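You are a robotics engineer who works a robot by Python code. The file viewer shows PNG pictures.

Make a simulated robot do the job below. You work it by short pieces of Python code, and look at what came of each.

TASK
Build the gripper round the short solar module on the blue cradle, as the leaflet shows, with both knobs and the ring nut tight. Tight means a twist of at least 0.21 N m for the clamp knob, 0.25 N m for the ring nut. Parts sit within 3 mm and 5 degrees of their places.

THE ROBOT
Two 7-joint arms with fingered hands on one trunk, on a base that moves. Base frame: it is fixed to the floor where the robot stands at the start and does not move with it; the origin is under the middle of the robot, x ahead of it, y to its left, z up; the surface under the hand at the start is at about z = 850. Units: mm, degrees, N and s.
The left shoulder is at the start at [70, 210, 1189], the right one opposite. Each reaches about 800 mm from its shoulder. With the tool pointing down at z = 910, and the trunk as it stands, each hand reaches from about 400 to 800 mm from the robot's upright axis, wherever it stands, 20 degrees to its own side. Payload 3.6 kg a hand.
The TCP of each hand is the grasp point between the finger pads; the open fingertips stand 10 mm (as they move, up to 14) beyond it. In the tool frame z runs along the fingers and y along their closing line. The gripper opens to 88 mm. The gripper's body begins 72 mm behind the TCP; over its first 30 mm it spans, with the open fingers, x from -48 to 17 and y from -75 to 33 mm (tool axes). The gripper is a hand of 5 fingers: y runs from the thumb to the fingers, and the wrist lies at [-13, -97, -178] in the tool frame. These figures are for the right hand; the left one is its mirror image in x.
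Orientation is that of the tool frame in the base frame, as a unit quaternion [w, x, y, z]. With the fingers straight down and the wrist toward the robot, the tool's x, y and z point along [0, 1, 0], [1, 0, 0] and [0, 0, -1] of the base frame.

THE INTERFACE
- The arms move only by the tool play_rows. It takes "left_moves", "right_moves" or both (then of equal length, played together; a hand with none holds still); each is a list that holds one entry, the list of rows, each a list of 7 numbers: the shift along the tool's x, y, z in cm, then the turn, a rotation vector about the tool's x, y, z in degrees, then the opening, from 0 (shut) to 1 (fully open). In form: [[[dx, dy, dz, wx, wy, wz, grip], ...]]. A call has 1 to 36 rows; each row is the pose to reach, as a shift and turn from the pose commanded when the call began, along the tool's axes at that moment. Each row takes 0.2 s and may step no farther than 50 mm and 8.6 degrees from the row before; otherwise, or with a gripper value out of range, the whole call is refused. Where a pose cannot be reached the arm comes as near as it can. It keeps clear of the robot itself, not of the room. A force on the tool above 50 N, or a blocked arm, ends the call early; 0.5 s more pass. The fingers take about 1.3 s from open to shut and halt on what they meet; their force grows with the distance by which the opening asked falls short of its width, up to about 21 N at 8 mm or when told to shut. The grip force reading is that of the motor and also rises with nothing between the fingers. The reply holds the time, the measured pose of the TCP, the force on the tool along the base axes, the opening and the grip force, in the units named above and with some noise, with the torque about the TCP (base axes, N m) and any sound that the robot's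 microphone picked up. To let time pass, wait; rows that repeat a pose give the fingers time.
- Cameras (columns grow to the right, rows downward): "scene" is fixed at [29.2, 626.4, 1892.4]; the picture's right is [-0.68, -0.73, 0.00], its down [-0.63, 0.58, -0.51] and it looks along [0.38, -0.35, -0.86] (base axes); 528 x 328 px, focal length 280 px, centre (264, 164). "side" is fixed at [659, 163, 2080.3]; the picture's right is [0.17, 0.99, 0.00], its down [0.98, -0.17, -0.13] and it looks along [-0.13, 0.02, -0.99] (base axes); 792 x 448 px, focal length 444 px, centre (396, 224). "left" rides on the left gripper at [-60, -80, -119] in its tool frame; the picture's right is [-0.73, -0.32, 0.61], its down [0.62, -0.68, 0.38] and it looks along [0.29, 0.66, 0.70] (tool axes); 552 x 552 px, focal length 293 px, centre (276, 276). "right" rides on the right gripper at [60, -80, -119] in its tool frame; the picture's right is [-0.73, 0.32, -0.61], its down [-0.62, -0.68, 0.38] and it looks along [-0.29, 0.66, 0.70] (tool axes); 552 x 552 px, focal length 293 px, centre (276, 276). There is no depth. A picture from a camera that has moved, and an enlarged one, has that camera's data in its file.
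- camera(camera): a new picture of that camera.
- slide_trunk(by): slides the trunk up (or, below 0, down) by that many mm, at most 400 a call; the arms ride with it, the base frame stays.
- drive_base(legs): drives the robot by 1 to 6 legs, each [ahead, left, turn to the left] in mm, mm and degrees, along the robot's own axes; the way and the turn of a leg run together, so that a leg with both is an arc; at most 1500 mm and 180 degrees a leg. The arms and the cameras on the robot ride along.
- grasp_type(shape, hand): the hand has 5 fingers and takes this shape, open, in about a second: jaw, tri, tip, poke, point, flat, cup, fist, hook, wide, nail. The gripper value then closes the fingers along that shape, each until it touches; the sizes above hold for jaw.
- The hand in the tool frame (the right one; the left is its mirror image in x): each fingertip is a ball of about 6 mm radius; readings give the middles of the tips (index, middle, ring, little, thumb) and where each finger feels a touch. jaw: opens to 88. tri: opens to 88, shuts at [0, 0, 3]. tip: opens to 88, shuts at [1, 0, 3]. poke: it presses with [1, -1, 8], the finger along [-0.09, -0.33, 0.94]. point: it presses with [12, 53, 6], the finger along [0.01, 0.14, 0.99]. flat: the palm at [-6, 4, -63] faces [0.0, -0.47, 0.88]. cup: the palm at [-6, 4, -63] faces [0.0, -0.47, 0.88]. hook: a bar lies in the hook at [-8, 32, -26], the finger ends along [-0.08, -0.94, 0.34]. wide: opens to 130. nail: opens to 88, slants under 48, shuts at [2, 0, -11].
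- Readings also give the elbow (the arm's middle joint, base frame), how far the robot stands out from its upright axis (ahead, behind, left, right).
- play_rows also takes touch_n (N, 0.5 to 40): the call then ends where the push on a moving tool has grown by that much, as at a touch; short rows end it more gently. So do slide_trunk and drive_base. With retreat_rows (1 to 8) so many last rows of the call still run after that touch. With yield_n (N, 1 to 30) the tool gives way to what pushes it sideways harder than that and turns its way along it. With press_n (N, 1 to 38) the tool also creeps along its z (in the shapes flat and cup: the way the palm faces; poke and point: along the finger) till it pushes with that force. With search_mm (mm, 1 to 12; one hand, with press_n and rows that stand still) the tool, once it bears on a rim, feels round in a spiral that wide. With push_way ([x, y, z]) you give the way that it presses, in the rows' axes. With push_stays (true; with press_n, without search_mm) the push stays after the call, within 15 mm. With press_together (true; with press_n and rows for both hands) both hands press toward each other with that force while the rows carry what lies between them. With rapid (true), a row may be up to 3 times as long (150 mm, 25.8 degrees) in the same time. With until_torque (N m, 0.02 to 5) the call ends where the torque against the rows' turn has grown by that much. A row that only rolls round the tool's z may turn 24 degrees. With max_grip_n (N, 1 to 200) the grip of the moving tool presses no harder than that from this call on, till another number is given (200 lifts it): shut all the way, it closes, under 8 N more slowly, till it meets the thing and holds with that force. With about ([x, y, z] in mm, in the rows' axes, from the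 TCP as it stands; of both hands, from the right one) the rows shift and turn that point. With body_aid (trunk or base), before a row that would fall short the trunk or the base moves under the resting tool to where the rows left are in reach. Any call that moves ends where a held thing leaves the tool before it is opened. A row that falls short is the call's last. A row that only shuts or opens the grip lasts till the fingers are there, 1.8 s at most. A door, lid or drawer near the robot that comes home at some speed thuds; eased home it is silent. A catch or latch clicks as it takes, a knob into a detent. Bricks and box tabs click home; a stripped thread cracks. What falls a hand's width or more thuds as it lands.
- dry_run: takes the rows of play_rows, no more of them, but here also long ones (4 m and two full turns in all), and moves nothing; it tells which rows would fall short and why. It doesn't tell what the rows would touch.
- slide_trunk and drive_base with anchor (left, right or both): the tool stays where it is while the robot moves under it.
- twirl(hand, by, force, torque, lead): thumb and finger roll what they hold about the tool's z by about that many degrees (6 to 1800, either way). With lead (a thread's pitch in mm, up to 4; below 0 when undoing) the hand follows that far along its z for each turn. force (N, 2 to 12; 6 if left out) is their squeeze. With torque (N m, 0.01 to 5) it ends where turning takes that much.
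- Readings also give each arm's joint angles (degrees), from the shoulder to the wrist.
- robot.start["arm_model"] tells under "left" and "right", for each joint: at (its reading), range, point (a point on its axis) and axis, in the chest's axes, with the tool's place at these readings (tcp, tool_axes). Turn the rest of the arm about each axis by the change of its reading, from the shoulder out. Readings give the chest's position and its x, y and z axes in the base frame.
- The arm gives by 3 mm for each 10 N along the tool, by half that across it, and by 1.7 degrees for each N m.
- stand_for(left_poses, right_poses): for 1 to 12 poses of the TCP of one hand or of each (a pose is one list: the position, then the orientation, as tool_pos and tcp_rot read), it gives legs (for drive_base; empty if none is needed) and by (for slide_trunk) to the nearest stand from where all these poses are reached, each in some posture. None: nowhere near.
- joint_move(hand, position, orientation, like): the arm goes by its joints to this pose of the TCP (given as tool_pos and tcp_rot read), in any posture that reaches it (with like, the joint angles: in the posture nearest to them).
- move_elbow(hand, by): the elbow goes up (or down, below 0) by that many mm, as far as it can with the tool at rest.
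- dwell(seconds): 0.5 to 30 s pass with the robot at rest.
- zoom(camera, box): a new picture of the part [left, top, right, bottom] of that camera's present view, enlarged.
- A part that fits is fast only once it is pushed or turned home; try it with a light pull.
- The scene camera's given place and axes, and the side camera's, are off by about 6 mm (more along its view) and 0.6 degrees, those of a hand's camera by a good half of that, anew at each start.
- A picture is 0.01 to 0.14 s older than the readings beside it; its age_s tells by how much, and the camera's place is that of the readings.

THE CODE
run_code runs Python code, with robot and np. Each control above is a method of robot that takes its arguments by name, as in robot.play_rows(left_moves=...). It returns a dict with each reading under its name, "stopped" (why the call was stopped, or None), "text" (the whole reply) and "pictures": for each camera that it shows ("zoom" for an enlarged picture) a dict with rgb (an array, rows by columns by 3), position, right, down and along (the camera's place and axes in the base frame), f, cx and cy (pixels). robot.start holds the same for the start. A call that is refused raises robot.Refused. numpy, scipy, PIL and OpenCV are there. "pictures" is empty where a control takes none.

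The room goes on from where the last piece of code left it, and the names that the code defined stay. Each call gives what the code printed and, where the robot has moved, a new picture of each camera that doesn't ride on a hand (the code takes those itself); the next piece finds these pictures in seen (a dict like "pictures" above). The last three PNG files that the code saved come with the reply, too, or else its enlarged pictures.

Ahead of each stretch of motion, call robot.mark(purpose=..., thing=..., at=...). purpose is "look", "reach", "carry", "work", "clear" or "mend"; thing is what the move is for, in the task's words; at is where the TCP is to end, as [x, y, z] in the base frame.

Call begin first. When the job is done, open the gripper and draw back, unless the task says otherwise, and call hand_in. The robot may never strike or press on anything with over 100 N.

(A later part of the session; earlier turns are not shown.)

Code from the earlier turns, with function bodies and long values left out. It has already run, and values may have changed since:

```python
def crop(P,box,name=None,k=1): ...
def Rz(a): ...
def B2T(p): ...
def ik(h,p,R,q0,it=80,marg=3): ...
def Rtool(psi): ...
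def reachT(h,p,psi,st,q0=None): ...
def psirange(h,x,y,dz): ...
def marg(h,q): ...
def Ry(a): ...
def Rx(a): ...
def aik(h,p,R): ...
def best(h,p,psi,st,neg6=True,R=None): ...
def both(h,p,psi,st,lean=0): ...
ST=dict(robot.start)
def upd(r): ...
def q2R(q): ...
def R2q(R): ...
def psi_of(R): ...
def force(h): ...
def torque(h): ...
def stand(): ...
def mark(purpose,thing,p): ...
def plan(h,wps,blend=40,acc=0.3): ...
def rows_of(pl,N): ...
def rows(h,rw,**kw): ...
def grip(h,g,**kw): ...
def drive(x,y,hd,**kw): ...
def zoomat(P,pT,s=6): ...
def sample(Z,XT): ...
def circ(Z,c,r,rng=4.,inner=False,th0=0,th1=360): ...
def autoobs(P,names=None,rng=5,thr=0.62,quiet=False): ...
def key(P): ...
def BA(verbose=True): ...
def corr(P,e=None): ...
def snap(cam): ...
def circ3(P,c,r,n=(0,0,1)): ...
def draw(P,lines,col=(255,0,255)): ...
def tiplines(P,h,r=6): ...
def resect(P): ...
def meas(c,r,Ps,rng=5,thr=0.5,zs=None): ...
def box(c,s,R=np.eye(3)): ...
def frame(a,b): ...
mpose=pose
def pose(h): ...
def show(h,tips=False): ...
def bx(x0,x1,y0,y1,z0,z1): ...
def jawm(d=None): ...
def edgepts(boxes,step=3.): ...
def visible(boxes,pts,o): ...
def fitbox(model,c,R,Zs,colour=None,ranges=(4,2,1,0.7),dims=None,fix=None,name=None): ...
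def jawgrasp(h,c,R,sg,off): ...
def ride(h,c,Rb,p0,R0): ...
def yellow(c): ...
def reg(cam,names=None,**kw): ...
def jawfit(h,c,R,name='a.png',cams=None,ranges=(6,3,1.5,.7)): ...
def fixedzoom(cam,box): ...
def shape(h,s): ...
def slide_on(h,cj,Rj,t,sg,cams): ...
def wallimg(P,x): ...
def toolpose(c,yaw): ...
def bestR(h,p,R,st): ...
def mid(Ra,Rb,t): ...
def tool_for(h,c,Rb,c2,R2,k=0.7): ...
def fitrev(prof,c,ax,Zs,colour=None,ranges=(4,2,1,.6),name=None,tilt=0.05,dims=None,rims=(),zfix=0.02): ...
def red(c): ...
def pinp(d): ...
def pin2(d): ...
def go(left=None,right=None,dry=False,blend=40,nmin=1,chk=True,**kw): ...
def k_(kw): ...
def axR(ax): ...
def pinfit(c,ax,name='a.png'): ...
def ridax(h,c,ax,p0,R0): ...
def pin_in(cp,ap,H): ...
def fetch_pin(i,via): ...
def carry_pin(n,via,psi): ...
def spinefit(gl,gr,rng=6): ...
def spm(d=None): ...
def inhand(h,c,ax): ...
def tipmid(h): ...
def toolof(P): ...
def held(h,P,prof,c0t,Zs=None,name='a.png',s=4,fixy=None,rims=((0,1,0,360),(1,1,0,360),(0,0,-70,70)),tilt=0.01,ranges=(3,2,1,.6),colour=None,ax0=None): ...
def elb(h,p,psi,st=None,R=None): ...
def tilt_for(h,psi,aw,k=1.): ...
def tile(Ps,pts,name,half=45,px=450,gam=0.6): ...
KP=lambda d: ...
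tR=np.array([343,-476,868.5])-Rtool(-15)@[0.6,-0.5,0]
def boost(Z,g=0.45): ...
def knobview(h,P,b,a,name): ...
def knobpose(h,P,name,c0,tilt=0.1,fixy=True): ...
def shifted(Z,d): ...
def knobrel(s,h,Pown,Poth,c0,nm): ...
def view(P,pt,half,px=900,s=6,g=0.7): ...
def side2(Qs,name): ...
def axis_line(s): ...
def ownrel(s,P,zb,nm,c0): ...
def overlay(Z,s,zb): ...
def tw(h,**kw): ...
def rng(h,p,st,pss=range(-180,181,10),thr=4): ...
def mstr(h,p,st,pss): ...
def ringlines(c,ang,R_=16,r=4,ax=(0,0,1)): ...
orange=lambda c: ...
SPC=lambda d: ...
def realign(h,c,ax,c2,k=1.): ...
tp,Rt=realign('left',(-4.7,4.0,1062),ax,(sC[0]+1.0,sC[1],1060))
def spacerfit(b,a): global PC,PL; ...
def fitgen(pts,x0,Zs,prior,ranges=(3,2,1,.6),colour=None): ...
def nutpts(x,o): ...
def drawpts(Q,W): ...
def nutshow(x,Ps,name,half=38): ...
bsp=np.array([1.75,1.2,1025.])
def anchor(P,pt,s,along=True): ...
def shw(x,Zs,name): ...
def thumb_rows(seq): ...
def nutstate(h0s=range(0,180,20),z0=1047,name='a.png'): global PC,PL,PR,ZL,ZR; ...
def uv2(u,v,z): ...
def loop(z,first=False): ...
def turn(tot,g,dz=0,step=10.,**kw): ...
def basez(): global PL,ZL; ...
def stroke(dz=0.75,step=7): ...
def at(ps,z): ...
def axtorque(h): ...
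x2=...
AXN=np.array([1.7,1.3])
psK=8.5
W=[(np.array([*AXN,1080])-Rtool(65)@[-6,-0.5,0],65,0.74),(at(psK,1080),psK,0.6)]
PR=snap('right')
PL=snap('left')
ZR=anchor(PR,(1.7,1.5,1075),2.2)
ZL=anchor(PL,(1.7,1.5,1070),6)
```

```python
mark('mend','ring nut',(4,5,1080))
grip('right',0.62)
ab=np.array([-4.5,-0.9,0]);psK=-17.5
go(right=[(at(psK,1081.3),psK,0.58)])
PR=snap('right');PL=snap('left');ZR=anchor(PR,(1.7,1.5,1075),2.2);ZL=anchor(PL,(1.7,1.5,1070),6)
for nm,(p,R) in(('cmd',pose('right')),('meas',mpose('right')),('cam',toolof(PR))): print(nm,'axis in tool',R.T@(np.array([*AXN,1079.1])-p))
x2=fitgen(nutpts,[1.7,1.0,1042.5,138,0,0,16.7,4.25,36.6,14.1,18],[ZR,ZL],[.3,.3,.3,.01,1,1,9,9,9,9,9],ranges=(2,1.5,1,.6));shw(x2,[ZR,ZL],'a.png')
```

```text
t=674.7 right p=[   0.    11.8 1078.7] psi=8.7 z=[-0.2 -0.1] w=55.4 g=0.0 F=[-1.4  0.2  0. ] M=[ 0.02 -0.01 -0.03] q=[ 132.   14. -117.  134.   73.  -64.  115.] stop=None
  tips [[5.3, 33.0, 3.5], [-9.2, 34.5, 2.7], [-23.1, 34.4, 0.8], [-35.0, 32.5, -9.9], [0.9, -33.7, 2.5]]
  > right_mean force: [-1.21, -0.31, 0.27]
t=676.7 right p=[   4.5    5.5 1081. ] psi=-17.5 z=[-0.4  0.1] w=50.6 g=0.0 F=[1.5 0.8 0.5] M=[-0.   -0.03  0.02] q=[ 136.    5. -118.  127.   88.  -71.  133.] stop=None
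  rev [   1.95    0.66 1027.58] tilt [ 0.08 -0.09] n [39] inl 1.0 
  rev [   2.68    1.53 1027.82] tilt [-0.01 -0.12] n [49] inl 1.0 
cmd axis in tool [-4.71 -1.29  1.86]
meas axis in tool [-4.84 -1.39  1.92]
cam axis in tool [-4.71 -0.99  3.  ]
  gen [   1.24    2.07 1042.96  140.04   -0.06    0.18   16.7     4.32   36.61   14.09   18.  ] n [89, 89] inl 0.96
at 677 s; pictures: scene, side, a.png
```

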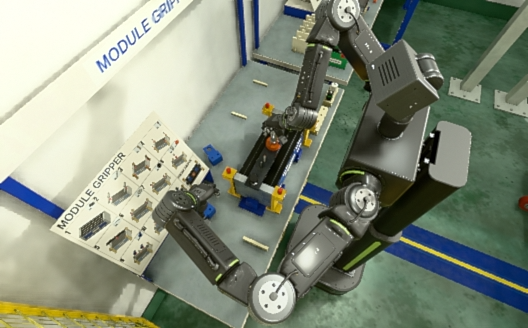

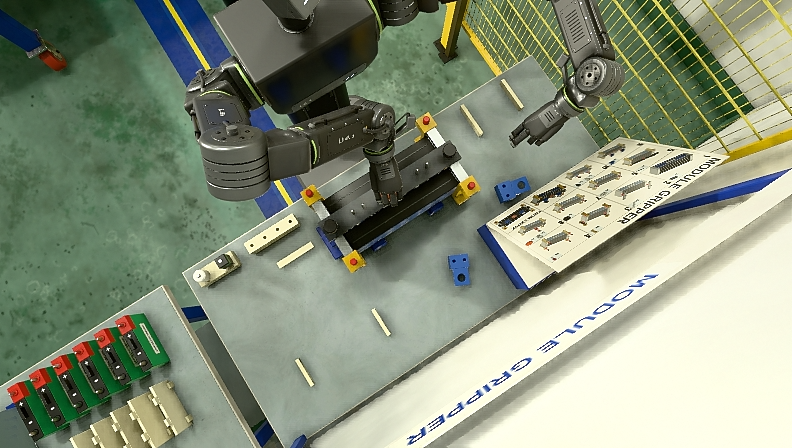

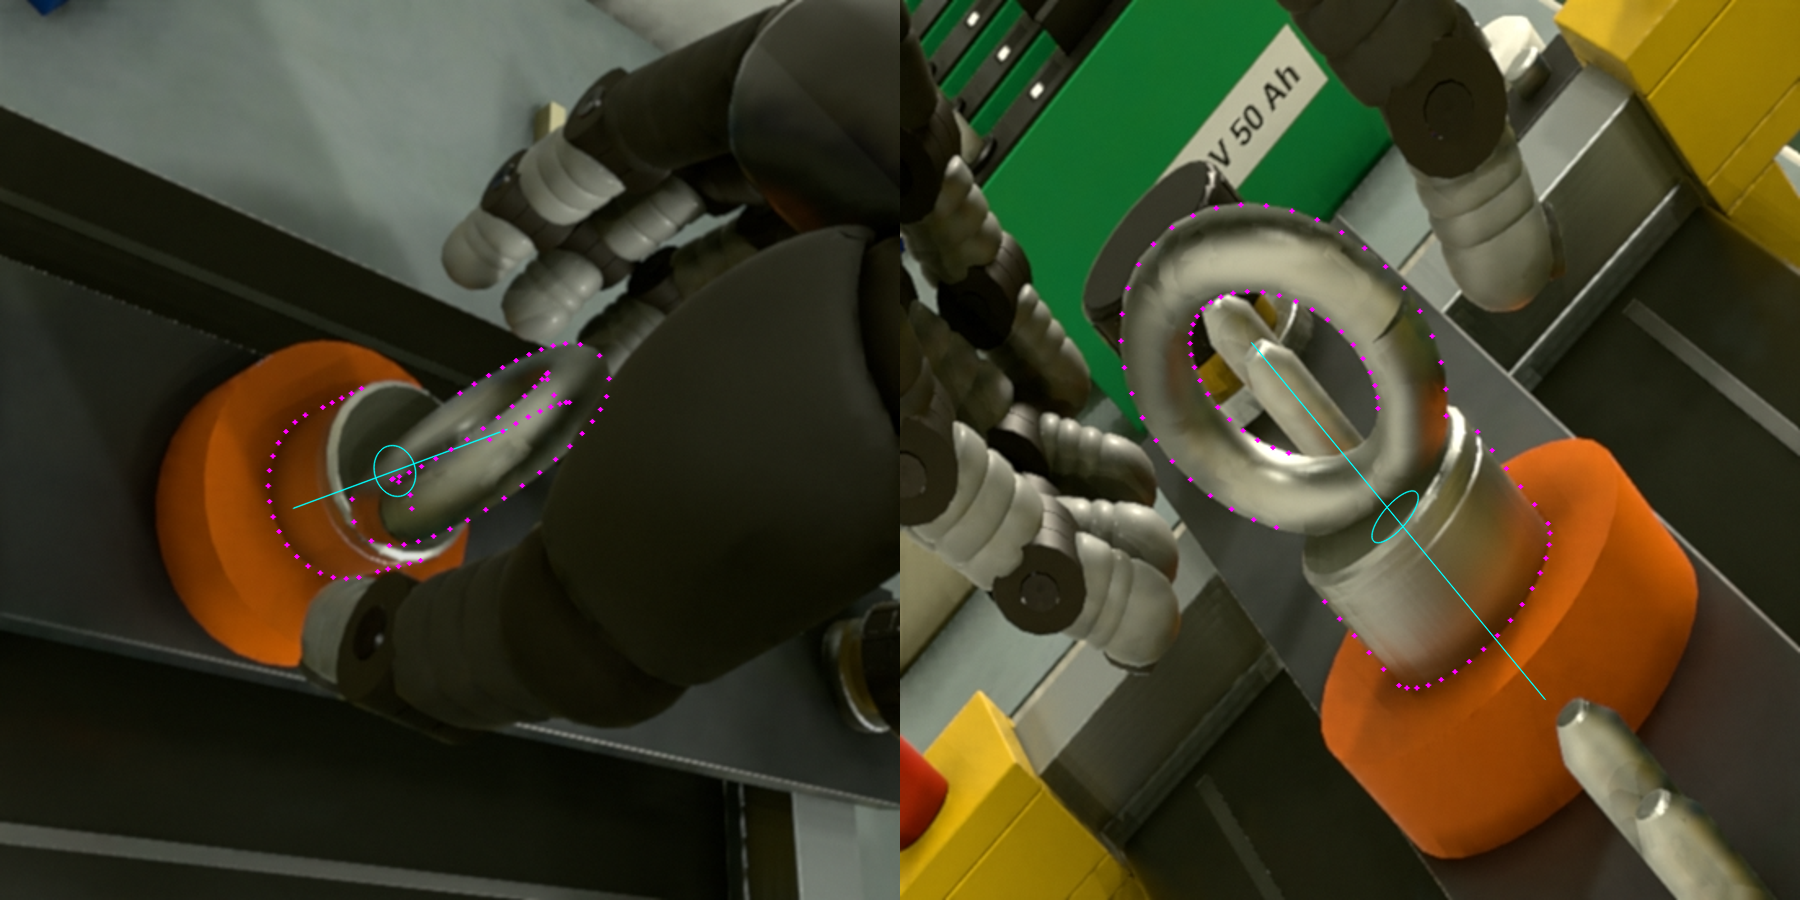

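```python
import inspect
print(pose('right'), mpose('right'))
print(force('right'), torque('right'), axtorque('right'))
```

```text
(array([   4.35,    5.41, 1080.96]), array([[ 0.3 ,  0.95, -0.  ],
       [ 0.95, -0.3 , -0.  ],
       [-0.  , -0.  , -1.  ]])) (array([   4.5,    5.5, 1081. ]), array([[ 0.3 ,  0.95, -0.01],
       [ 0.95, -0.3 ,  0.  ],
       [-0.  , -0.01, -1.  ]]))
[1.52 0.77 0.5 ] [-0.   -0.03  0.02] 0.015767230761683466
at 677 s; pictures: none, as the robot has not moved
```

```python
mark('work','ring nut',[4.5,5.5,1081])
r=grip('right',0,max_grip_n=12)
print(axtorque('right'),force('right'))
PL=snap('left');PR=snap('right');PC=snap('scene')
tile([PL,PR,PC],[[AXN[0],AXN[1],1078]],'a.png',55,520)
```

```text
t=678.2 right p=[   4.7    5.4 1081. ] psi=-17.4 z=[-0.4  0.1] w=26.8 g=0.0 F=[ 0.1 -0.  -1.3] M=[-0.01  0.01  0.04] q=[ 136.    5. -118.  127.   87.  -71.  133.] stop=None
  tips [[5.2, 9.0, 3.6], [-9.1, 24.0, 3.8], [-23.4, 10.3, 1.7], [-36.4, 12.8, -9.8], [-0.6, -26.1, 2.9]]
  > right_mean force: [0.33, 0.0, 0.08]
  > right_touch: [-, [-9.4, 19.4, 2.5], -, -, -]
0.039504252372045176 [ 0.09 -0.04 -1.3 ]
at 678 s; pictures: scene, side, a.png
```

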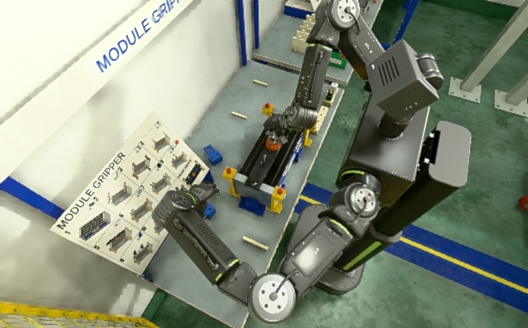

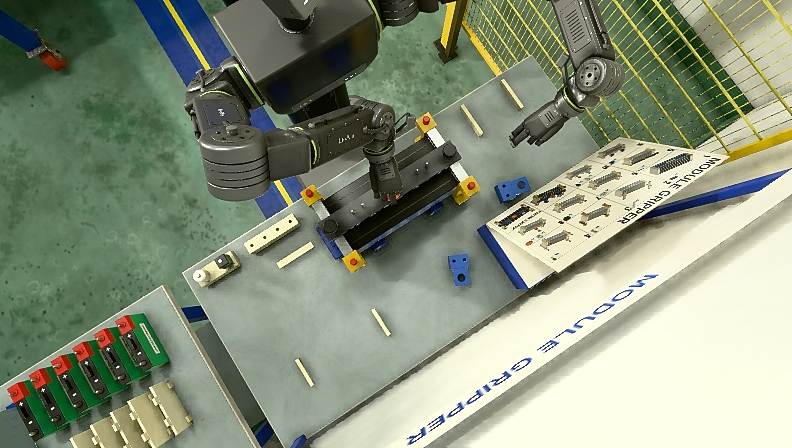

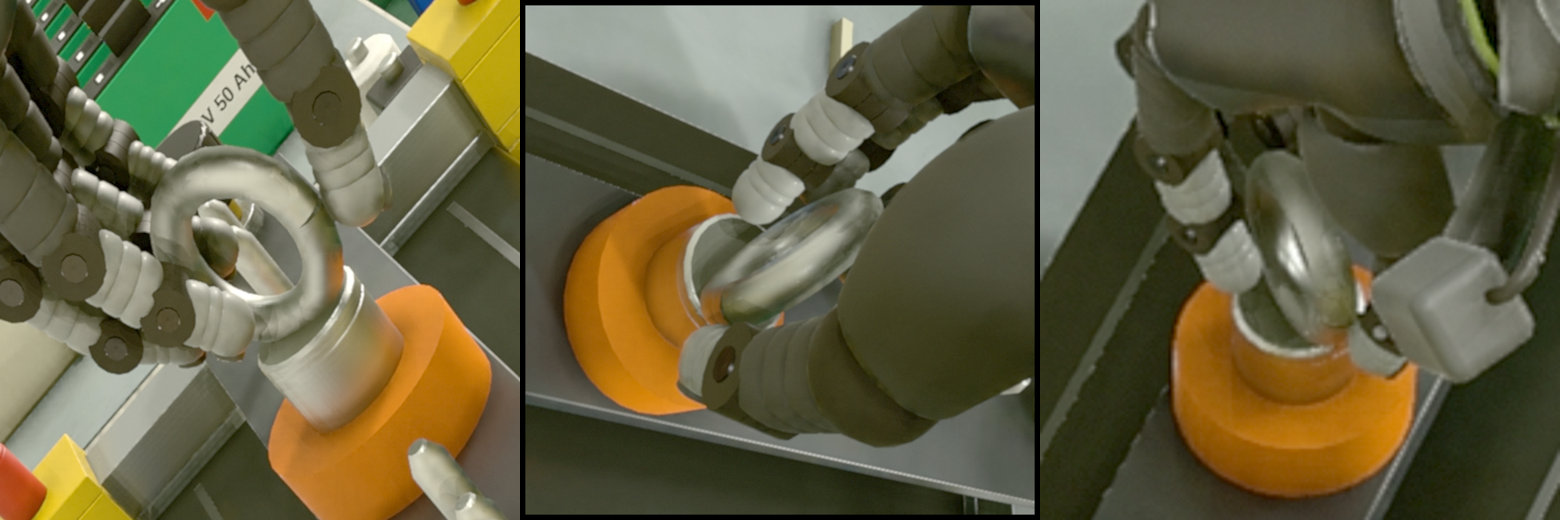

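```python
r=upd(robot.dwell(seconds=0.5));show('right',True)
print(axtorque('right'),force('right'))
print(r['text'])
```

```text
t=678.7 right p=[   3.8    4.8 1081.5] psi=-17.4 z=[-0.4 -0. ] w=22.9 g=6.1 F=[-1.6  0.5 -1.5] M=[ 0.   -0.02  0.03] q=[ 136.    5. -118.  128.   87.  -71.  133.] stop=None
  tips [[5.0, 1.1, 2.2], [-9.1, 24.0, 3.8], [-23.0, 9.3, 0.5], [-34.5, 9.1, -9.9], [0.0, -22.4, 1.5]]
  > right_mean force: [-0.04, 0.14, 0.36]
  > right_touch: [-, [-10.0, 19.7, 2.7], -, -, [1.9, -19.1, 1.0]]
0.03678994741843407 [-1.64  0.48 -1.5 ]
clock: 678.7
left_tool_pos: [377.6, 523.1, 1099.2]
left_tcp_rot: [0.0, 0.977, 0.214, 0.002]
left_ft_force: [-0.4, 0.1, 0.2]
left_mean force: [-0.09, -0.11, -0.31]
left_wrist_torque: [0.01, 0.03, 0.04]
left_width: 64.4
left_grasp_force: 0.1
left_shape: tri
left_fingertips: [[-6.2, 37.4, 2.6], [7.9, 38.0, 3.6], [20.9, -5.7, -47.0], [30.1, -6.8, -52.8], [0.1, -39.7, 4.0]]
left_joint angles: [109.7, 75.1, -103.8, 95.7, 129.6, -80.6, -69.2]
left_elbow: [57.6, 569.8, 1253.0]
right_tool_pos: [441.7, 197.1, 1081.5]
right_tcp_rot: [-0.001, 0.672, 0.74, -0.003]
right_ft_force: [-1.7, -0.2, -1.5]
right_mean force: [-0.04, 0.14, 0.36]
right_wrist_torque: [0.01, -0.02, 0.03]
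right_width: 22.9
right_grasp_force: 6.1
right_shape: jaw
right_fingertips: [[5.0, 1.1, 2.2], [-9.1, 24.0, 3.8], [-23.0, 9.3, 0.5], [-34.5, 9.1, -9.9], [0.0, -22.4, 1.5]]
right_touch: [-, [-10.0, 19.7, 2.7], -, -, [1.9, -19.1, 1.0]]
right_joint angles: [136.1, 5.2, -117.7, 127.5, 87.4, -71.2, 133.3]
right_elbow: [441.7, -36.2, 1438.5]
trunk travel left (down, up): [-760.0, 180.0]
robot x, y, heading: [93.0, 44.7, 22.8]
stands out: [504.0, 267.0, 564.0, 287.0]
chest position: [90.6, 45.7, 1224.7]
chest axes: [[0.9232, 0.3844, -0.0021], [-0.3844, 0.9232, -0.0017], [0.0013, 0.0024, 1.0]]
at 679 s; pictures: scene, side
```

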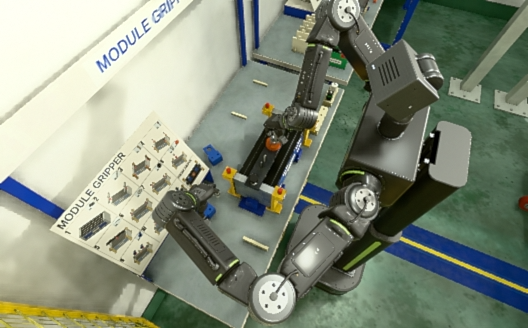

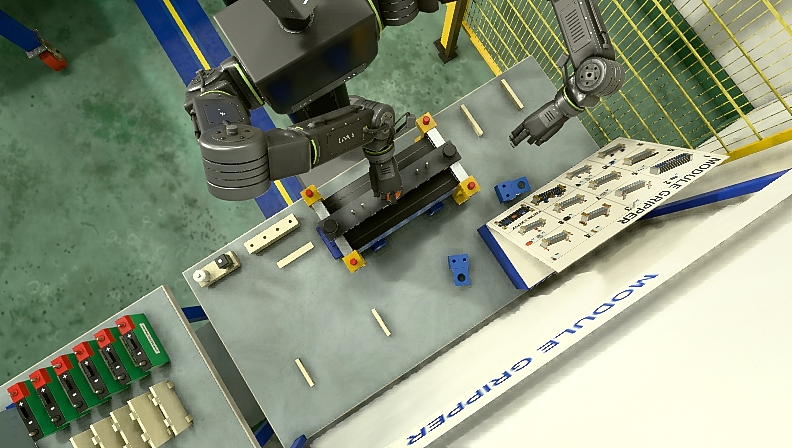

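```python
r=rows('right',[[0,0,0,0,0,0,0]]*4,max_grip_n=18)
print(axtorque('right'),force('right'))
```

```text
t=679.7 right p=[   2.3    5.7 1081.9] psi=-17.2 z=[-0.3  0. ] w=16.9 g=18.3 F=[-4.3  1.8  1.1] M=[ 0.03 -0.07  0.1 ] q=[ 136.    5. -118.  128.   87.  -71.  133.] stop=None
  tips [[2.7, -5.6, -0.8], [-9.1, 24.0, 3.8], [-23.3, 7.9, 0.2], [-34.5, 8.9, -9.9], [-0.8, -20.9, 2.5]]
  > right_mean force: [-4.31, -0.21, -0.23]
  > right_touch: [[1.9, -9.0, -0.4], [-9.4, 20.0, 2.9], -, -, [0.2, -18.1, 0.6]]
0.12001013851387676 [-4.33  1.83  1.1 ]
at 680 s; pictures: scene, side
```

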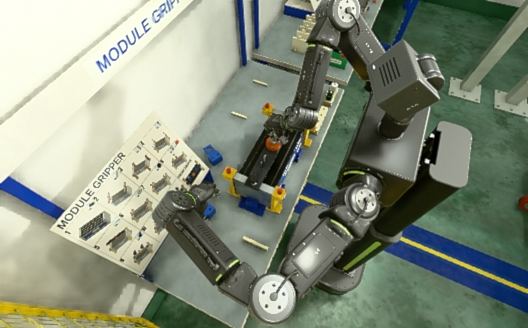

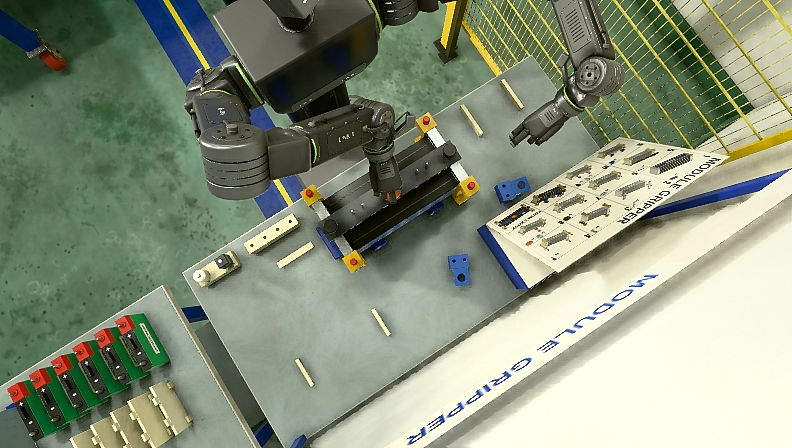

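```python
p,R=pose('right');ab=R.T@(np.array([*AXN,p[2]])-p);print(ab)
def twist(deg,n,sh=(0,0,0),hold=3,**kw):
    p,R=pose('right');ab=R.T@(np.array([*AXN,p[2]])-p);ab[2]=0
    s=R.T@np.array(sh,float)/10
    rw=[[*(s*(i+1)/n),0,0,deg*(i+1)/n,0] for i in range(n)];rw+= [rw[-1]]*hold
    r=rows('right',rw,about=[float(x) for x in ab],**kw);print('AX',round(axtorque('right'),3));return r
r=twist(6,4,sh=(-1.5,0,0),until_torque=0.27)
PL=snap('left');PR=snap('right');PC=snap('scene')
tile([PL,PR,PC],[[AXN[0],AXN[1],1078]],'a.png',55,520)
```

```text
[-4.68 -1.17  0.  ]
t=681.5 right p=[   2.2    5.7 1081.7] psi=-22.8 z=[-0.1 -0. ] w=17.0 g=18.5 F=[-4.2  1.6  0.2] M=[-0.01 -0.04  0.26] q=[ 139.    2. -120.  126.   92.  -70.  137.] stop=None
  tips [[4.2, -4.8, -0.7], [-9.1, 25.2, 4.0], [-23.3, 7.9, 0.2], [-34.5, 8.9, -9.9], [-2.3, -21.1, 1.9]]
  > right_mean force: [-4.23, 0.32, 0.02]
  > right_touch: [[1.2, -9.2, 0.1], [-9.5, 21.6, 2.8], -, -, [-1.5, -17.9, 1.1]]
AX 0.279
at 682 s; pictures: scene, side, a.png
```

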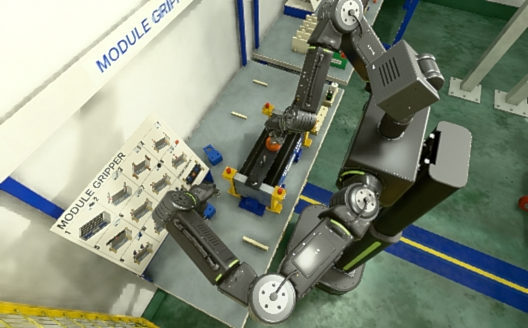

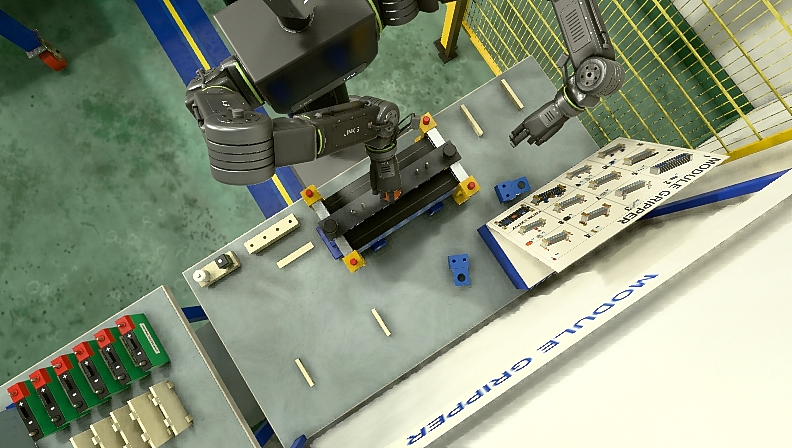

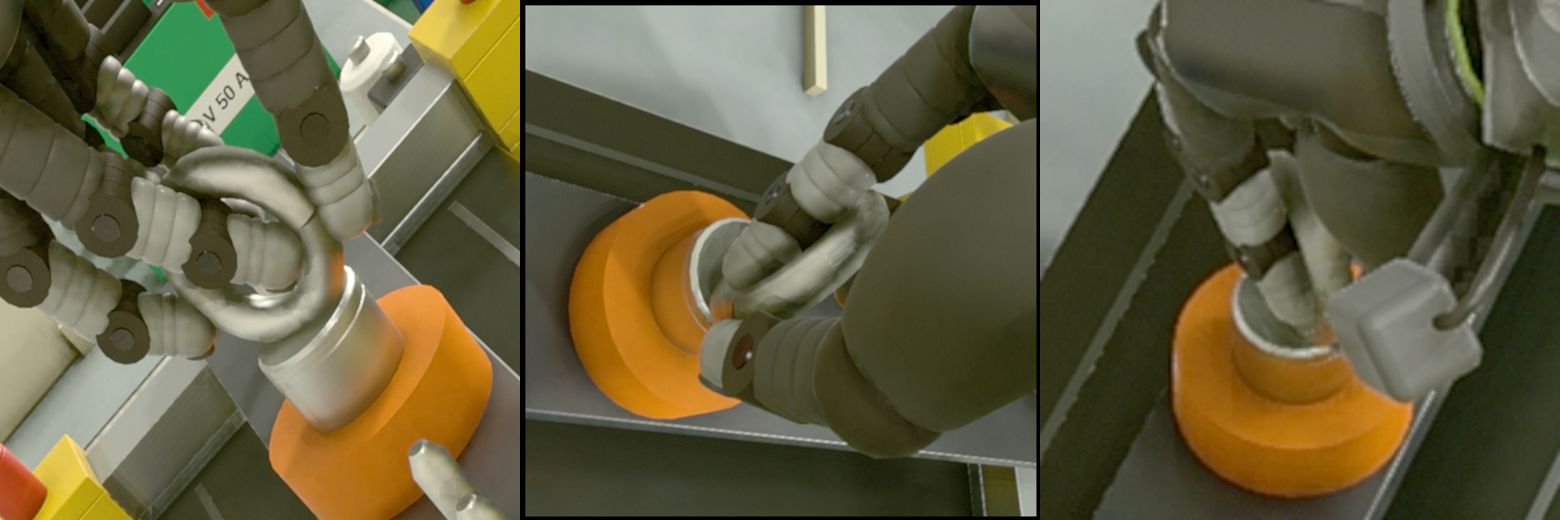

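```python
r=twist(5,4,sh=(-0.8,0,0),until_torque=0.13)
PL=snap('left');PR=snap('right');PC=snap('scene')
tile([PL,PR,PC],[[AXN[0],AXN[1],1078]],'a.png',55,520)
```

```text
t=683.0 right p=[   0.6    4.  1078.8] psi=-27.9 z=[ 0.  -0.4] w=17.3 g=17.4 F=[-5.6 -0.8  0. ] M=[-0.01  0.    0.15] q=[ 139.    0. -119.  124.   95.  -72.  140.] stop=None
  tips [[5.2, -4.7, -0.9], [-10.2, 25.0, 3.7], [-23.3, 7.9, 0.2], [-34.5, 8.9, -9.9], [0.5, -20.1, 2.2]]
  > right_mean force: [-4.87, -2.78, 0.22]
  > right_touch: [[3.1, -8.4, -0.5], [-8.2, 22.5, 2.9], -, -, [0.6, -16.4, 1.1]]
AX 0.166
at 683 s; pictures: scene, side, a.png
```

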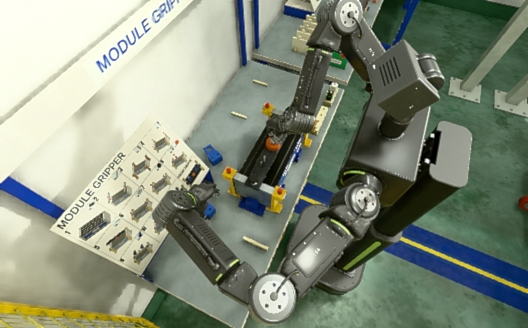

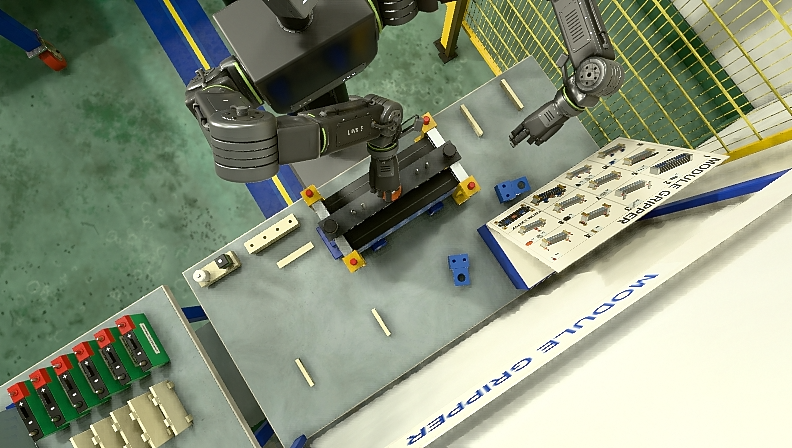

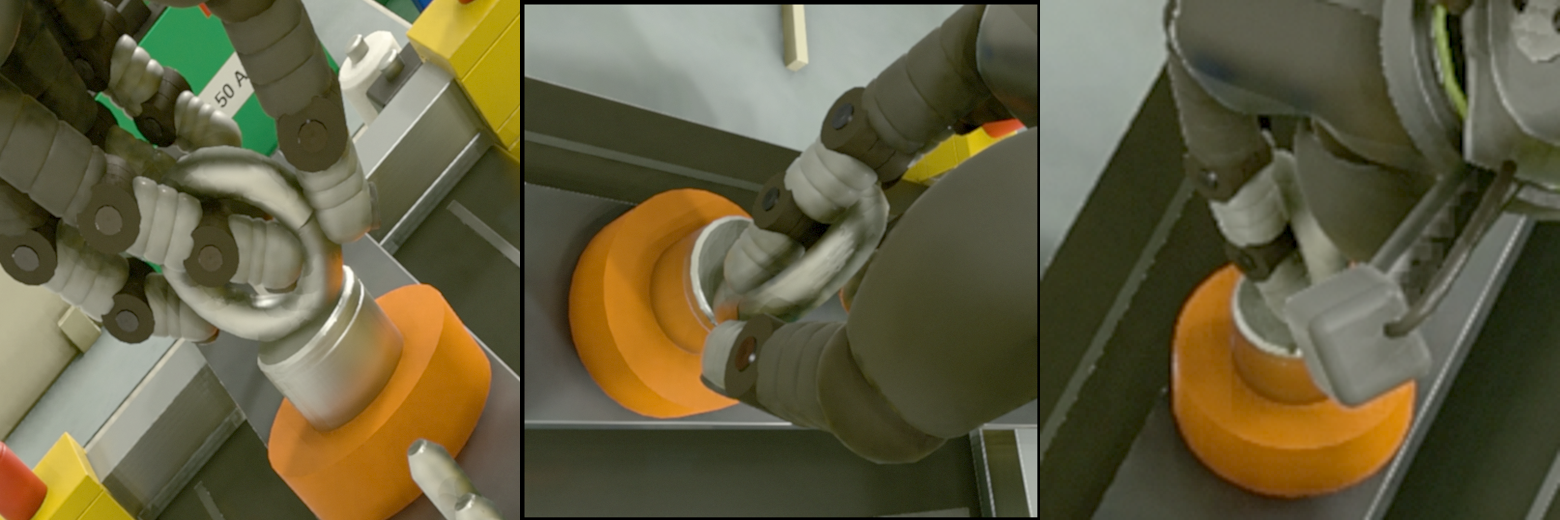

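```python
print(pose('right'))
am=robot.start['arm_model']['right']
print(am if not isinstance(am,dict) else {k:(v if k!='joints' else [(j['range']) for j in v]) for k,v in am.items()})
def ringpose(psi,ax=(2.4,0),z=1081.5):
    R=Rtool(psi);p=np.array([*AXN,z])-R@np.array([ax[0],ax[1],0]);return p
for ps in(-45,-50,-55,-60):
    go(right=[(ringpose(-37.5),-37.5,0.62,100),(ringpose(ps),ps,0.62,100)],dry=True)
```

```text
(array([   2.49,    4.97, 1081.25]), array([[ 0.48,  0.88, -0.  ],
       [ 0.88, -0.48, -0.  ],
       [-0.  , -0.  , -1.  ]]))
{'at': [127.75, 49.96, -99.62, 96.92, 89.35, -80.9, 47.04], 'range': [[-66.0, 170.0], [-23.0, 147.0], [-147.0, 147.0], [2.0, 144.0], [-164.0, 164.0], [-81.0, 81.0], [-172.0, 172.0]], 'point': [[67.3, -142.4, 0.3], [67.3, -210.4, 0.3], [114.0, -280.8, 36.6], [243.4, -426.7, 131.1], [319.4, -379.4, 169.9], [444.6, -236.4, 225.7], [477.9, -236.4, 181.8]], 'axis': [[0.0, -1.0, -0.0001], [0.614, 0.0, -0.7893], [0.5078, -0.7656, 0.395], [-0.5043, 0.1075, 0.8568], [0.6322, 0.7219, 0.2815], [0.5825, -0.6824, 0.4417], [0.6044, 0.0003, -0.7967]], 'slides': [False, False, False, False, False, False, False], 'tcp': [542.1, -223.7, 48.2], 'tool_axes': [[0.0007, 1.0, 0.001], [1.0, -0.0007, 0.0033], [0.0033, 0.001, -1.0]]}
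5 rows: every row is in reach
6 rows: every row is in reach
7 rows: every row is in reach
8 rows: every row is in reach
at 683 s; pictures: scene, side
```

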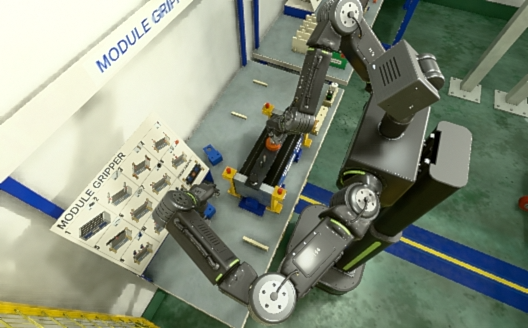

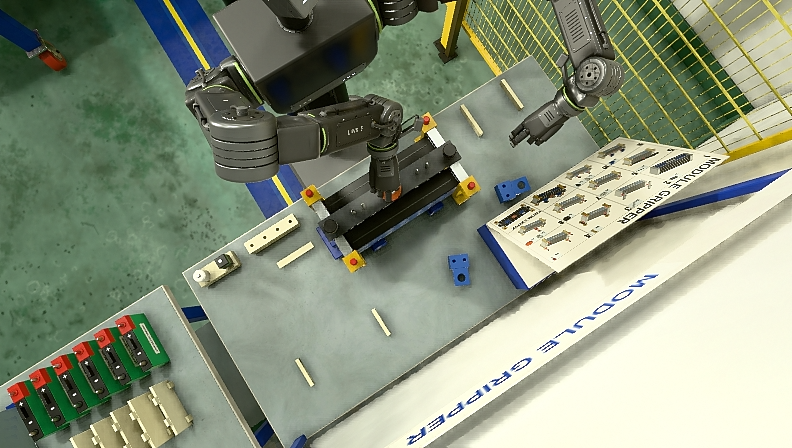

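```python
mark('mend','ring nut',ringpose(-37.5))
grip('right',0.6)
go(right=[(ringpose(-37.5),-37.5,0.6,0.5)],nmin=4);show('right',True)
PL=snap('left');PR=snap('right');PC=snap('scene')
pt=[AXN[0],AXN[1],1072]
ZR=anchor(PR,pt,3);ZL=anchor(PL,pt,6)
xg=fitgen(nutpts,[*AXN,1042.5,139,0,0,16.7,4.25,36.6,14,18],[ZR,ZL],[.3,.3,.5,.02,1,1,2,2,1,2,2])
shw(xg,[ZR,ZL],'a.png')
tp,tR=toolof(ZR);print('tool from pic',tp,'axis in tool',tR.T@(np.array([xg[0],xg[1],1079.1])-tp))
```

```text
t=685.7 right p=[   1.7    3.4 1080.5] psi=-27.5 z=[-0.3 -0.5] w=53.0 g=0.1 F=[ 0.4 -0.6  0.4] M=[ 0.01 -0.    0.03] q=[ 139.    0. -119.  124.   95.  -72.  139.] stop=None
  tips [[4.4, 31.9, 2.0], [-8.8, 33.2, 2.7], [-24.4, 31.8, -0.1], [-36.6, 34.1, -10.0], [0.0, -33.8, 3.0]]
  > right_mean force: [-0.84, 0.25, -0.3]
t=687.0 right p=[  -1.    -1.8 1081.1] psi=-37.5 z=[-0.3  0.1] w=53.2 g=0.1 F=[-0.9  0.  -1. ] M=[ 0.02 -0.04  0.  ] q=[ 140.   -2. -120.  122.  102.  -73.  144.] stop=None
t=687.0 right p=[  -1.    -1.8 1081.1] psi=-37.5 z=[-0.3  0.1] w=53.2 g=0.1 F=[-0.9  0.  -1. ] M=[ 0.02 -0.04  0.  ] q=[ 140.   -2. -120.  122.  102.  -73.  144.] stop=None
  tips [[4.4, 31.9, 2.0], [-8.8, 33.2, 2.7], [-22.9, 31.1, -0.7], [-36.6, 34.1, -10.0], [0.0, -33.8, 3.0]]
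  rev [   3.16   -0.54 1028.37] tilt [ 0.02 -0.05] n [46] inl 0.96 
  rev [   2.72    1.65 1027.79] tilt [-0.   -0.12] n [51] inl 1.0 
  gen [   1.33    1.91 1042.66  139.28    0.06    0.06   16.76    4.46   36.79   14.     18.  ] n [88, 89] inl 0.97
Traceback (most recent call last):
  File "code178", line 9, in <module>
    tp,tR=toolof(ZR);print('tool from pic',tp,'axis in tool',tR.T@(np.array([xg[0],xg[1],1079.1])-tp))
          ~~~~~~^^^^
  File "code87", line 2, in toolof
    h=P['cam'];R=pose(h)[1];return B2T(P['position'])-R@np.array([60 if h=='right' else -60,-80,-119.]),R
                 ~~~~^^^
  File "code28", line 5, in pose
    k=(h,ST['clock'],tuple(ST[h+'_tool_pos']))
                           ~~^^^^^^^^^^^^^^^
KeyError: 'fix_tool_pos'
at 687 s; pictures: scene, side, a.png
```

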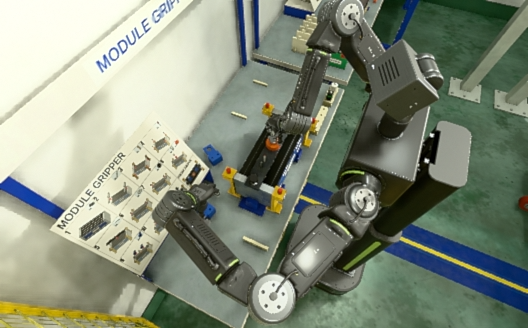

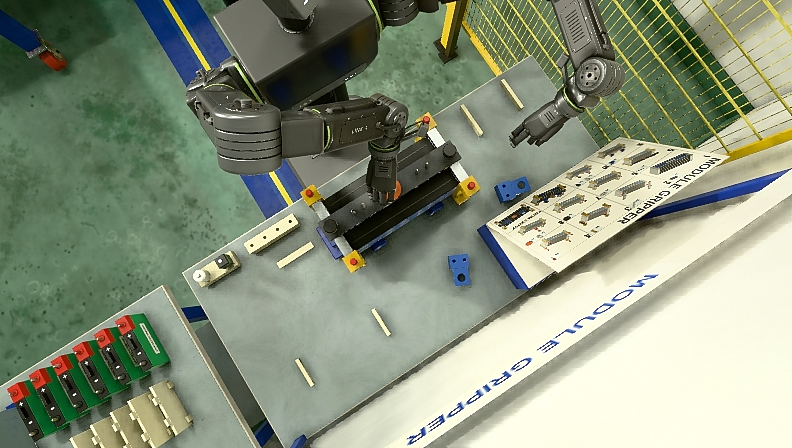

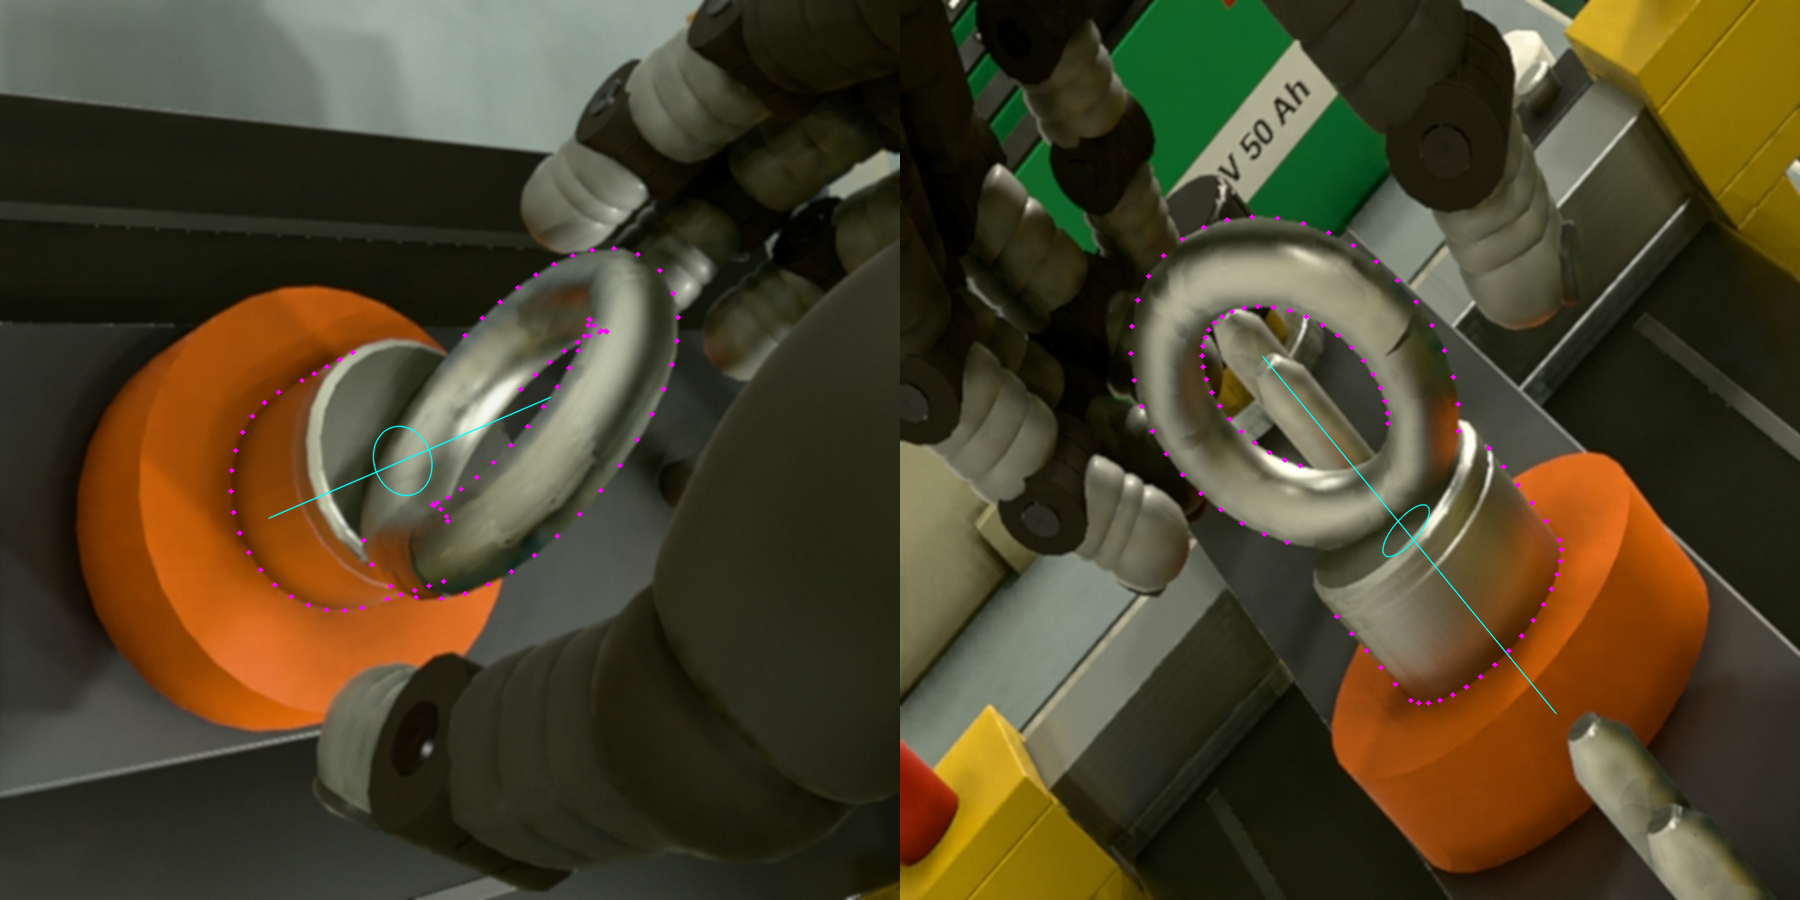

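```python
tR=pose('right')[1];tp=B2T(corr(ZR)['position'])-tR@np.array([60,-80,-119.])
print(bsp,tp,pose('right')[0],toolof(PR)[0])
print('axis in tool',tR.T@(np.array([xg[0],xg[1],1079.1])-tp))
tipsT=lambda h,p,R:[p+R@np.array(t) for t in ST[h+'_fingertips']]
out=[]
for Z in(ZR,ZL):
    Q=crop(Z,(0,0,552,552),None,900/552);o=B2T(corr(Q)['position']);L=[]
    for t in tipsT('right',tp,tR):
        v=t-o;v/=np.linalg.norm(v);a=np.cross(v,[0,0,1]);a/=np.linalg.norm(a);b=np.cross(v,a)
        L+=[t+6*(a*np.cos(u)+b*np.sin(u)) for u in np.linspace(0,6.28,24)]
    out.append(drawpts(Q,np.array(L)))
side2(out,'a.png')
```

```text
[   1.75    1.2  1025.  ] [   1.47    0.19 1075.92] [   0.17   -0.8  1081.25] [   0.61   -2.53 1083.12]
axis in tool [ 1.28 -1.15 -3.18]
at 687 s; pictures: scene, side, a.png
```

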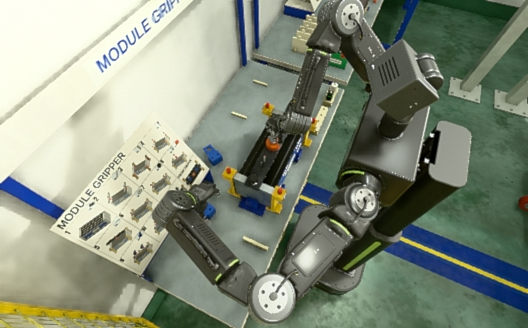

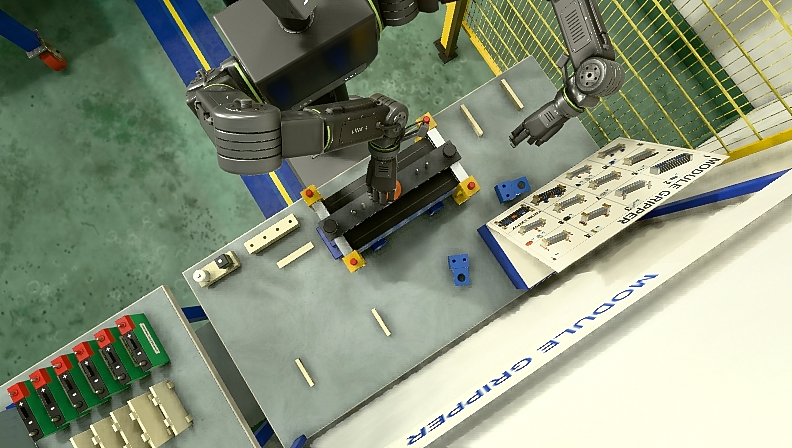

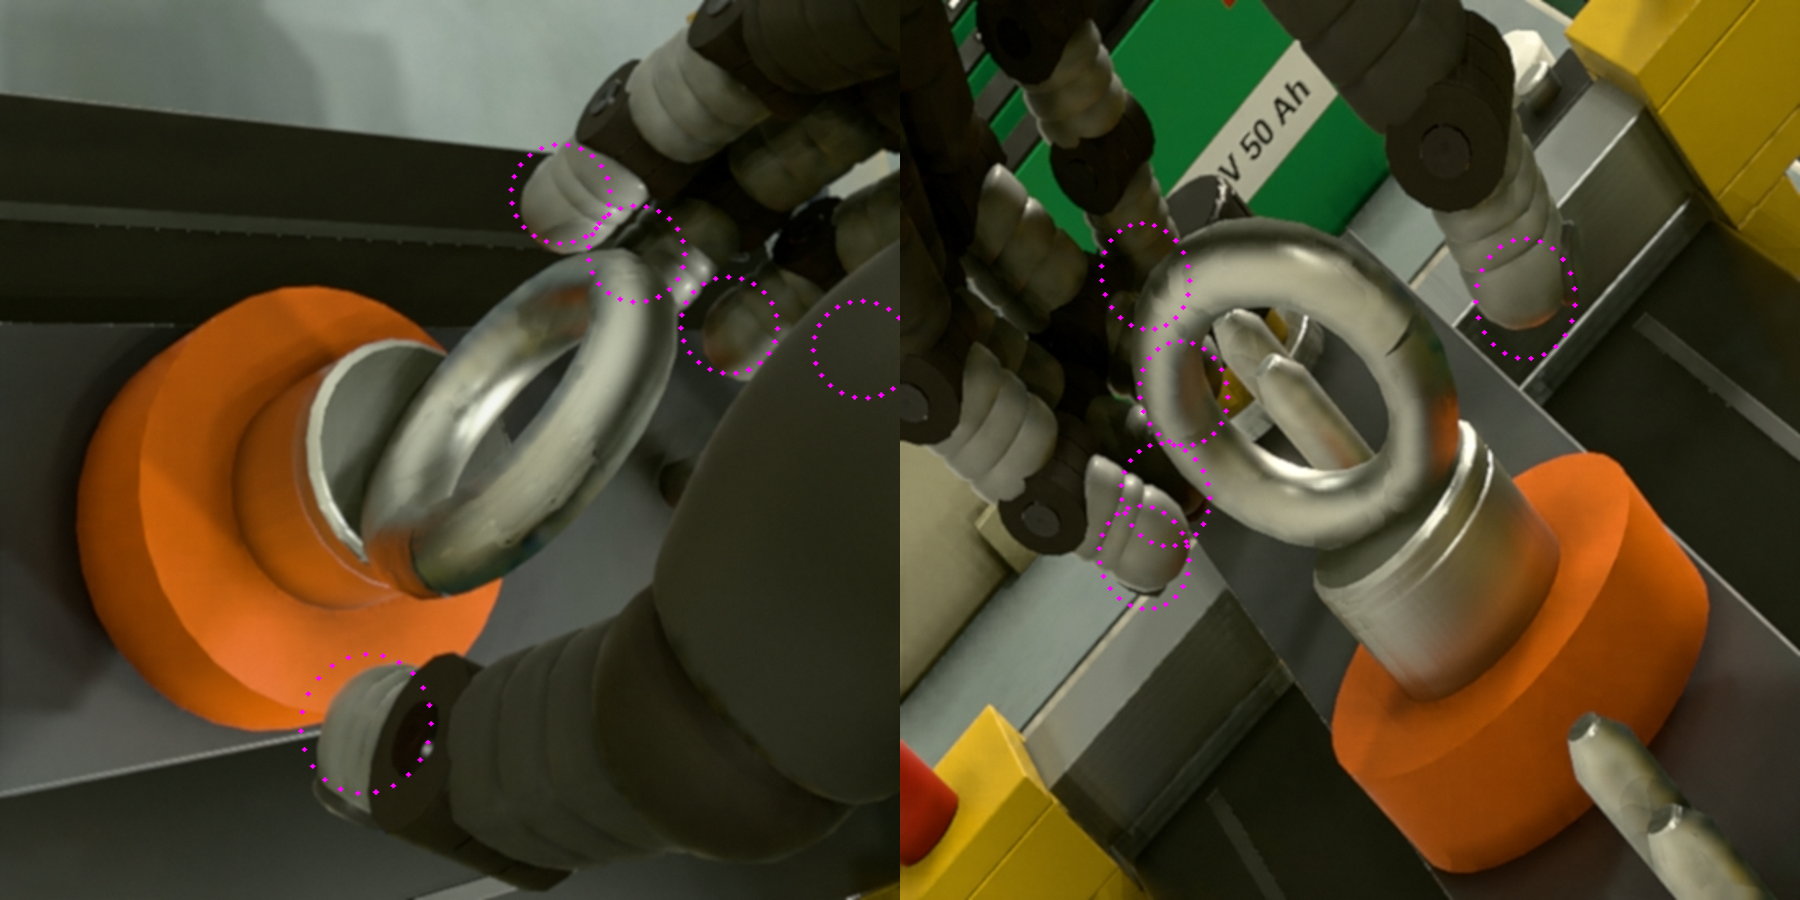

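```python
mark('work','ring nut',pose('right')[0])
r=rows('right',[[0.08,0,-0.08,0,0,0,0.5]]+[[0.08,0,-0.08,0,0,0,0]]*7,max_grip_n=200)
print(axtorque('right'))
PL=snap('left');PR=snap('right');PC=snap('scene')
tile([PL,PR,PC],[[AXN[0],AXN[1],1078]],'a.png',55,520)
```

```text
t=689.5 right p=[  -1.    -0.  1082.7] psi=-37.3 z=[-0.1  0.1] w=20.0 g=21.1 F=[-4.7  2.  -0.4] M=[ 0.01 -0.01  0.09] q=[ 140.   -2. -120.  122.  102.  -73.  144.] stop=None
  tips [[5.7, 23.9, 3.0], [-9.0, 0.9, 0.1], [-24.2, 9.5, 0.4], [-36.3, 12.5, -10.5], [-1.1, -21.3, 2.2]]
  > right_mean force: [-0.49, -0.19, 0.02]
  > right_touch: [[4.3, 21.3, 2.6], [-3.5, 16.8, -9.1], -, -, [1.6, -18.2, 1.1]]
0.07856312902569605
at 690 s; pictures: scene, side, a.png
```

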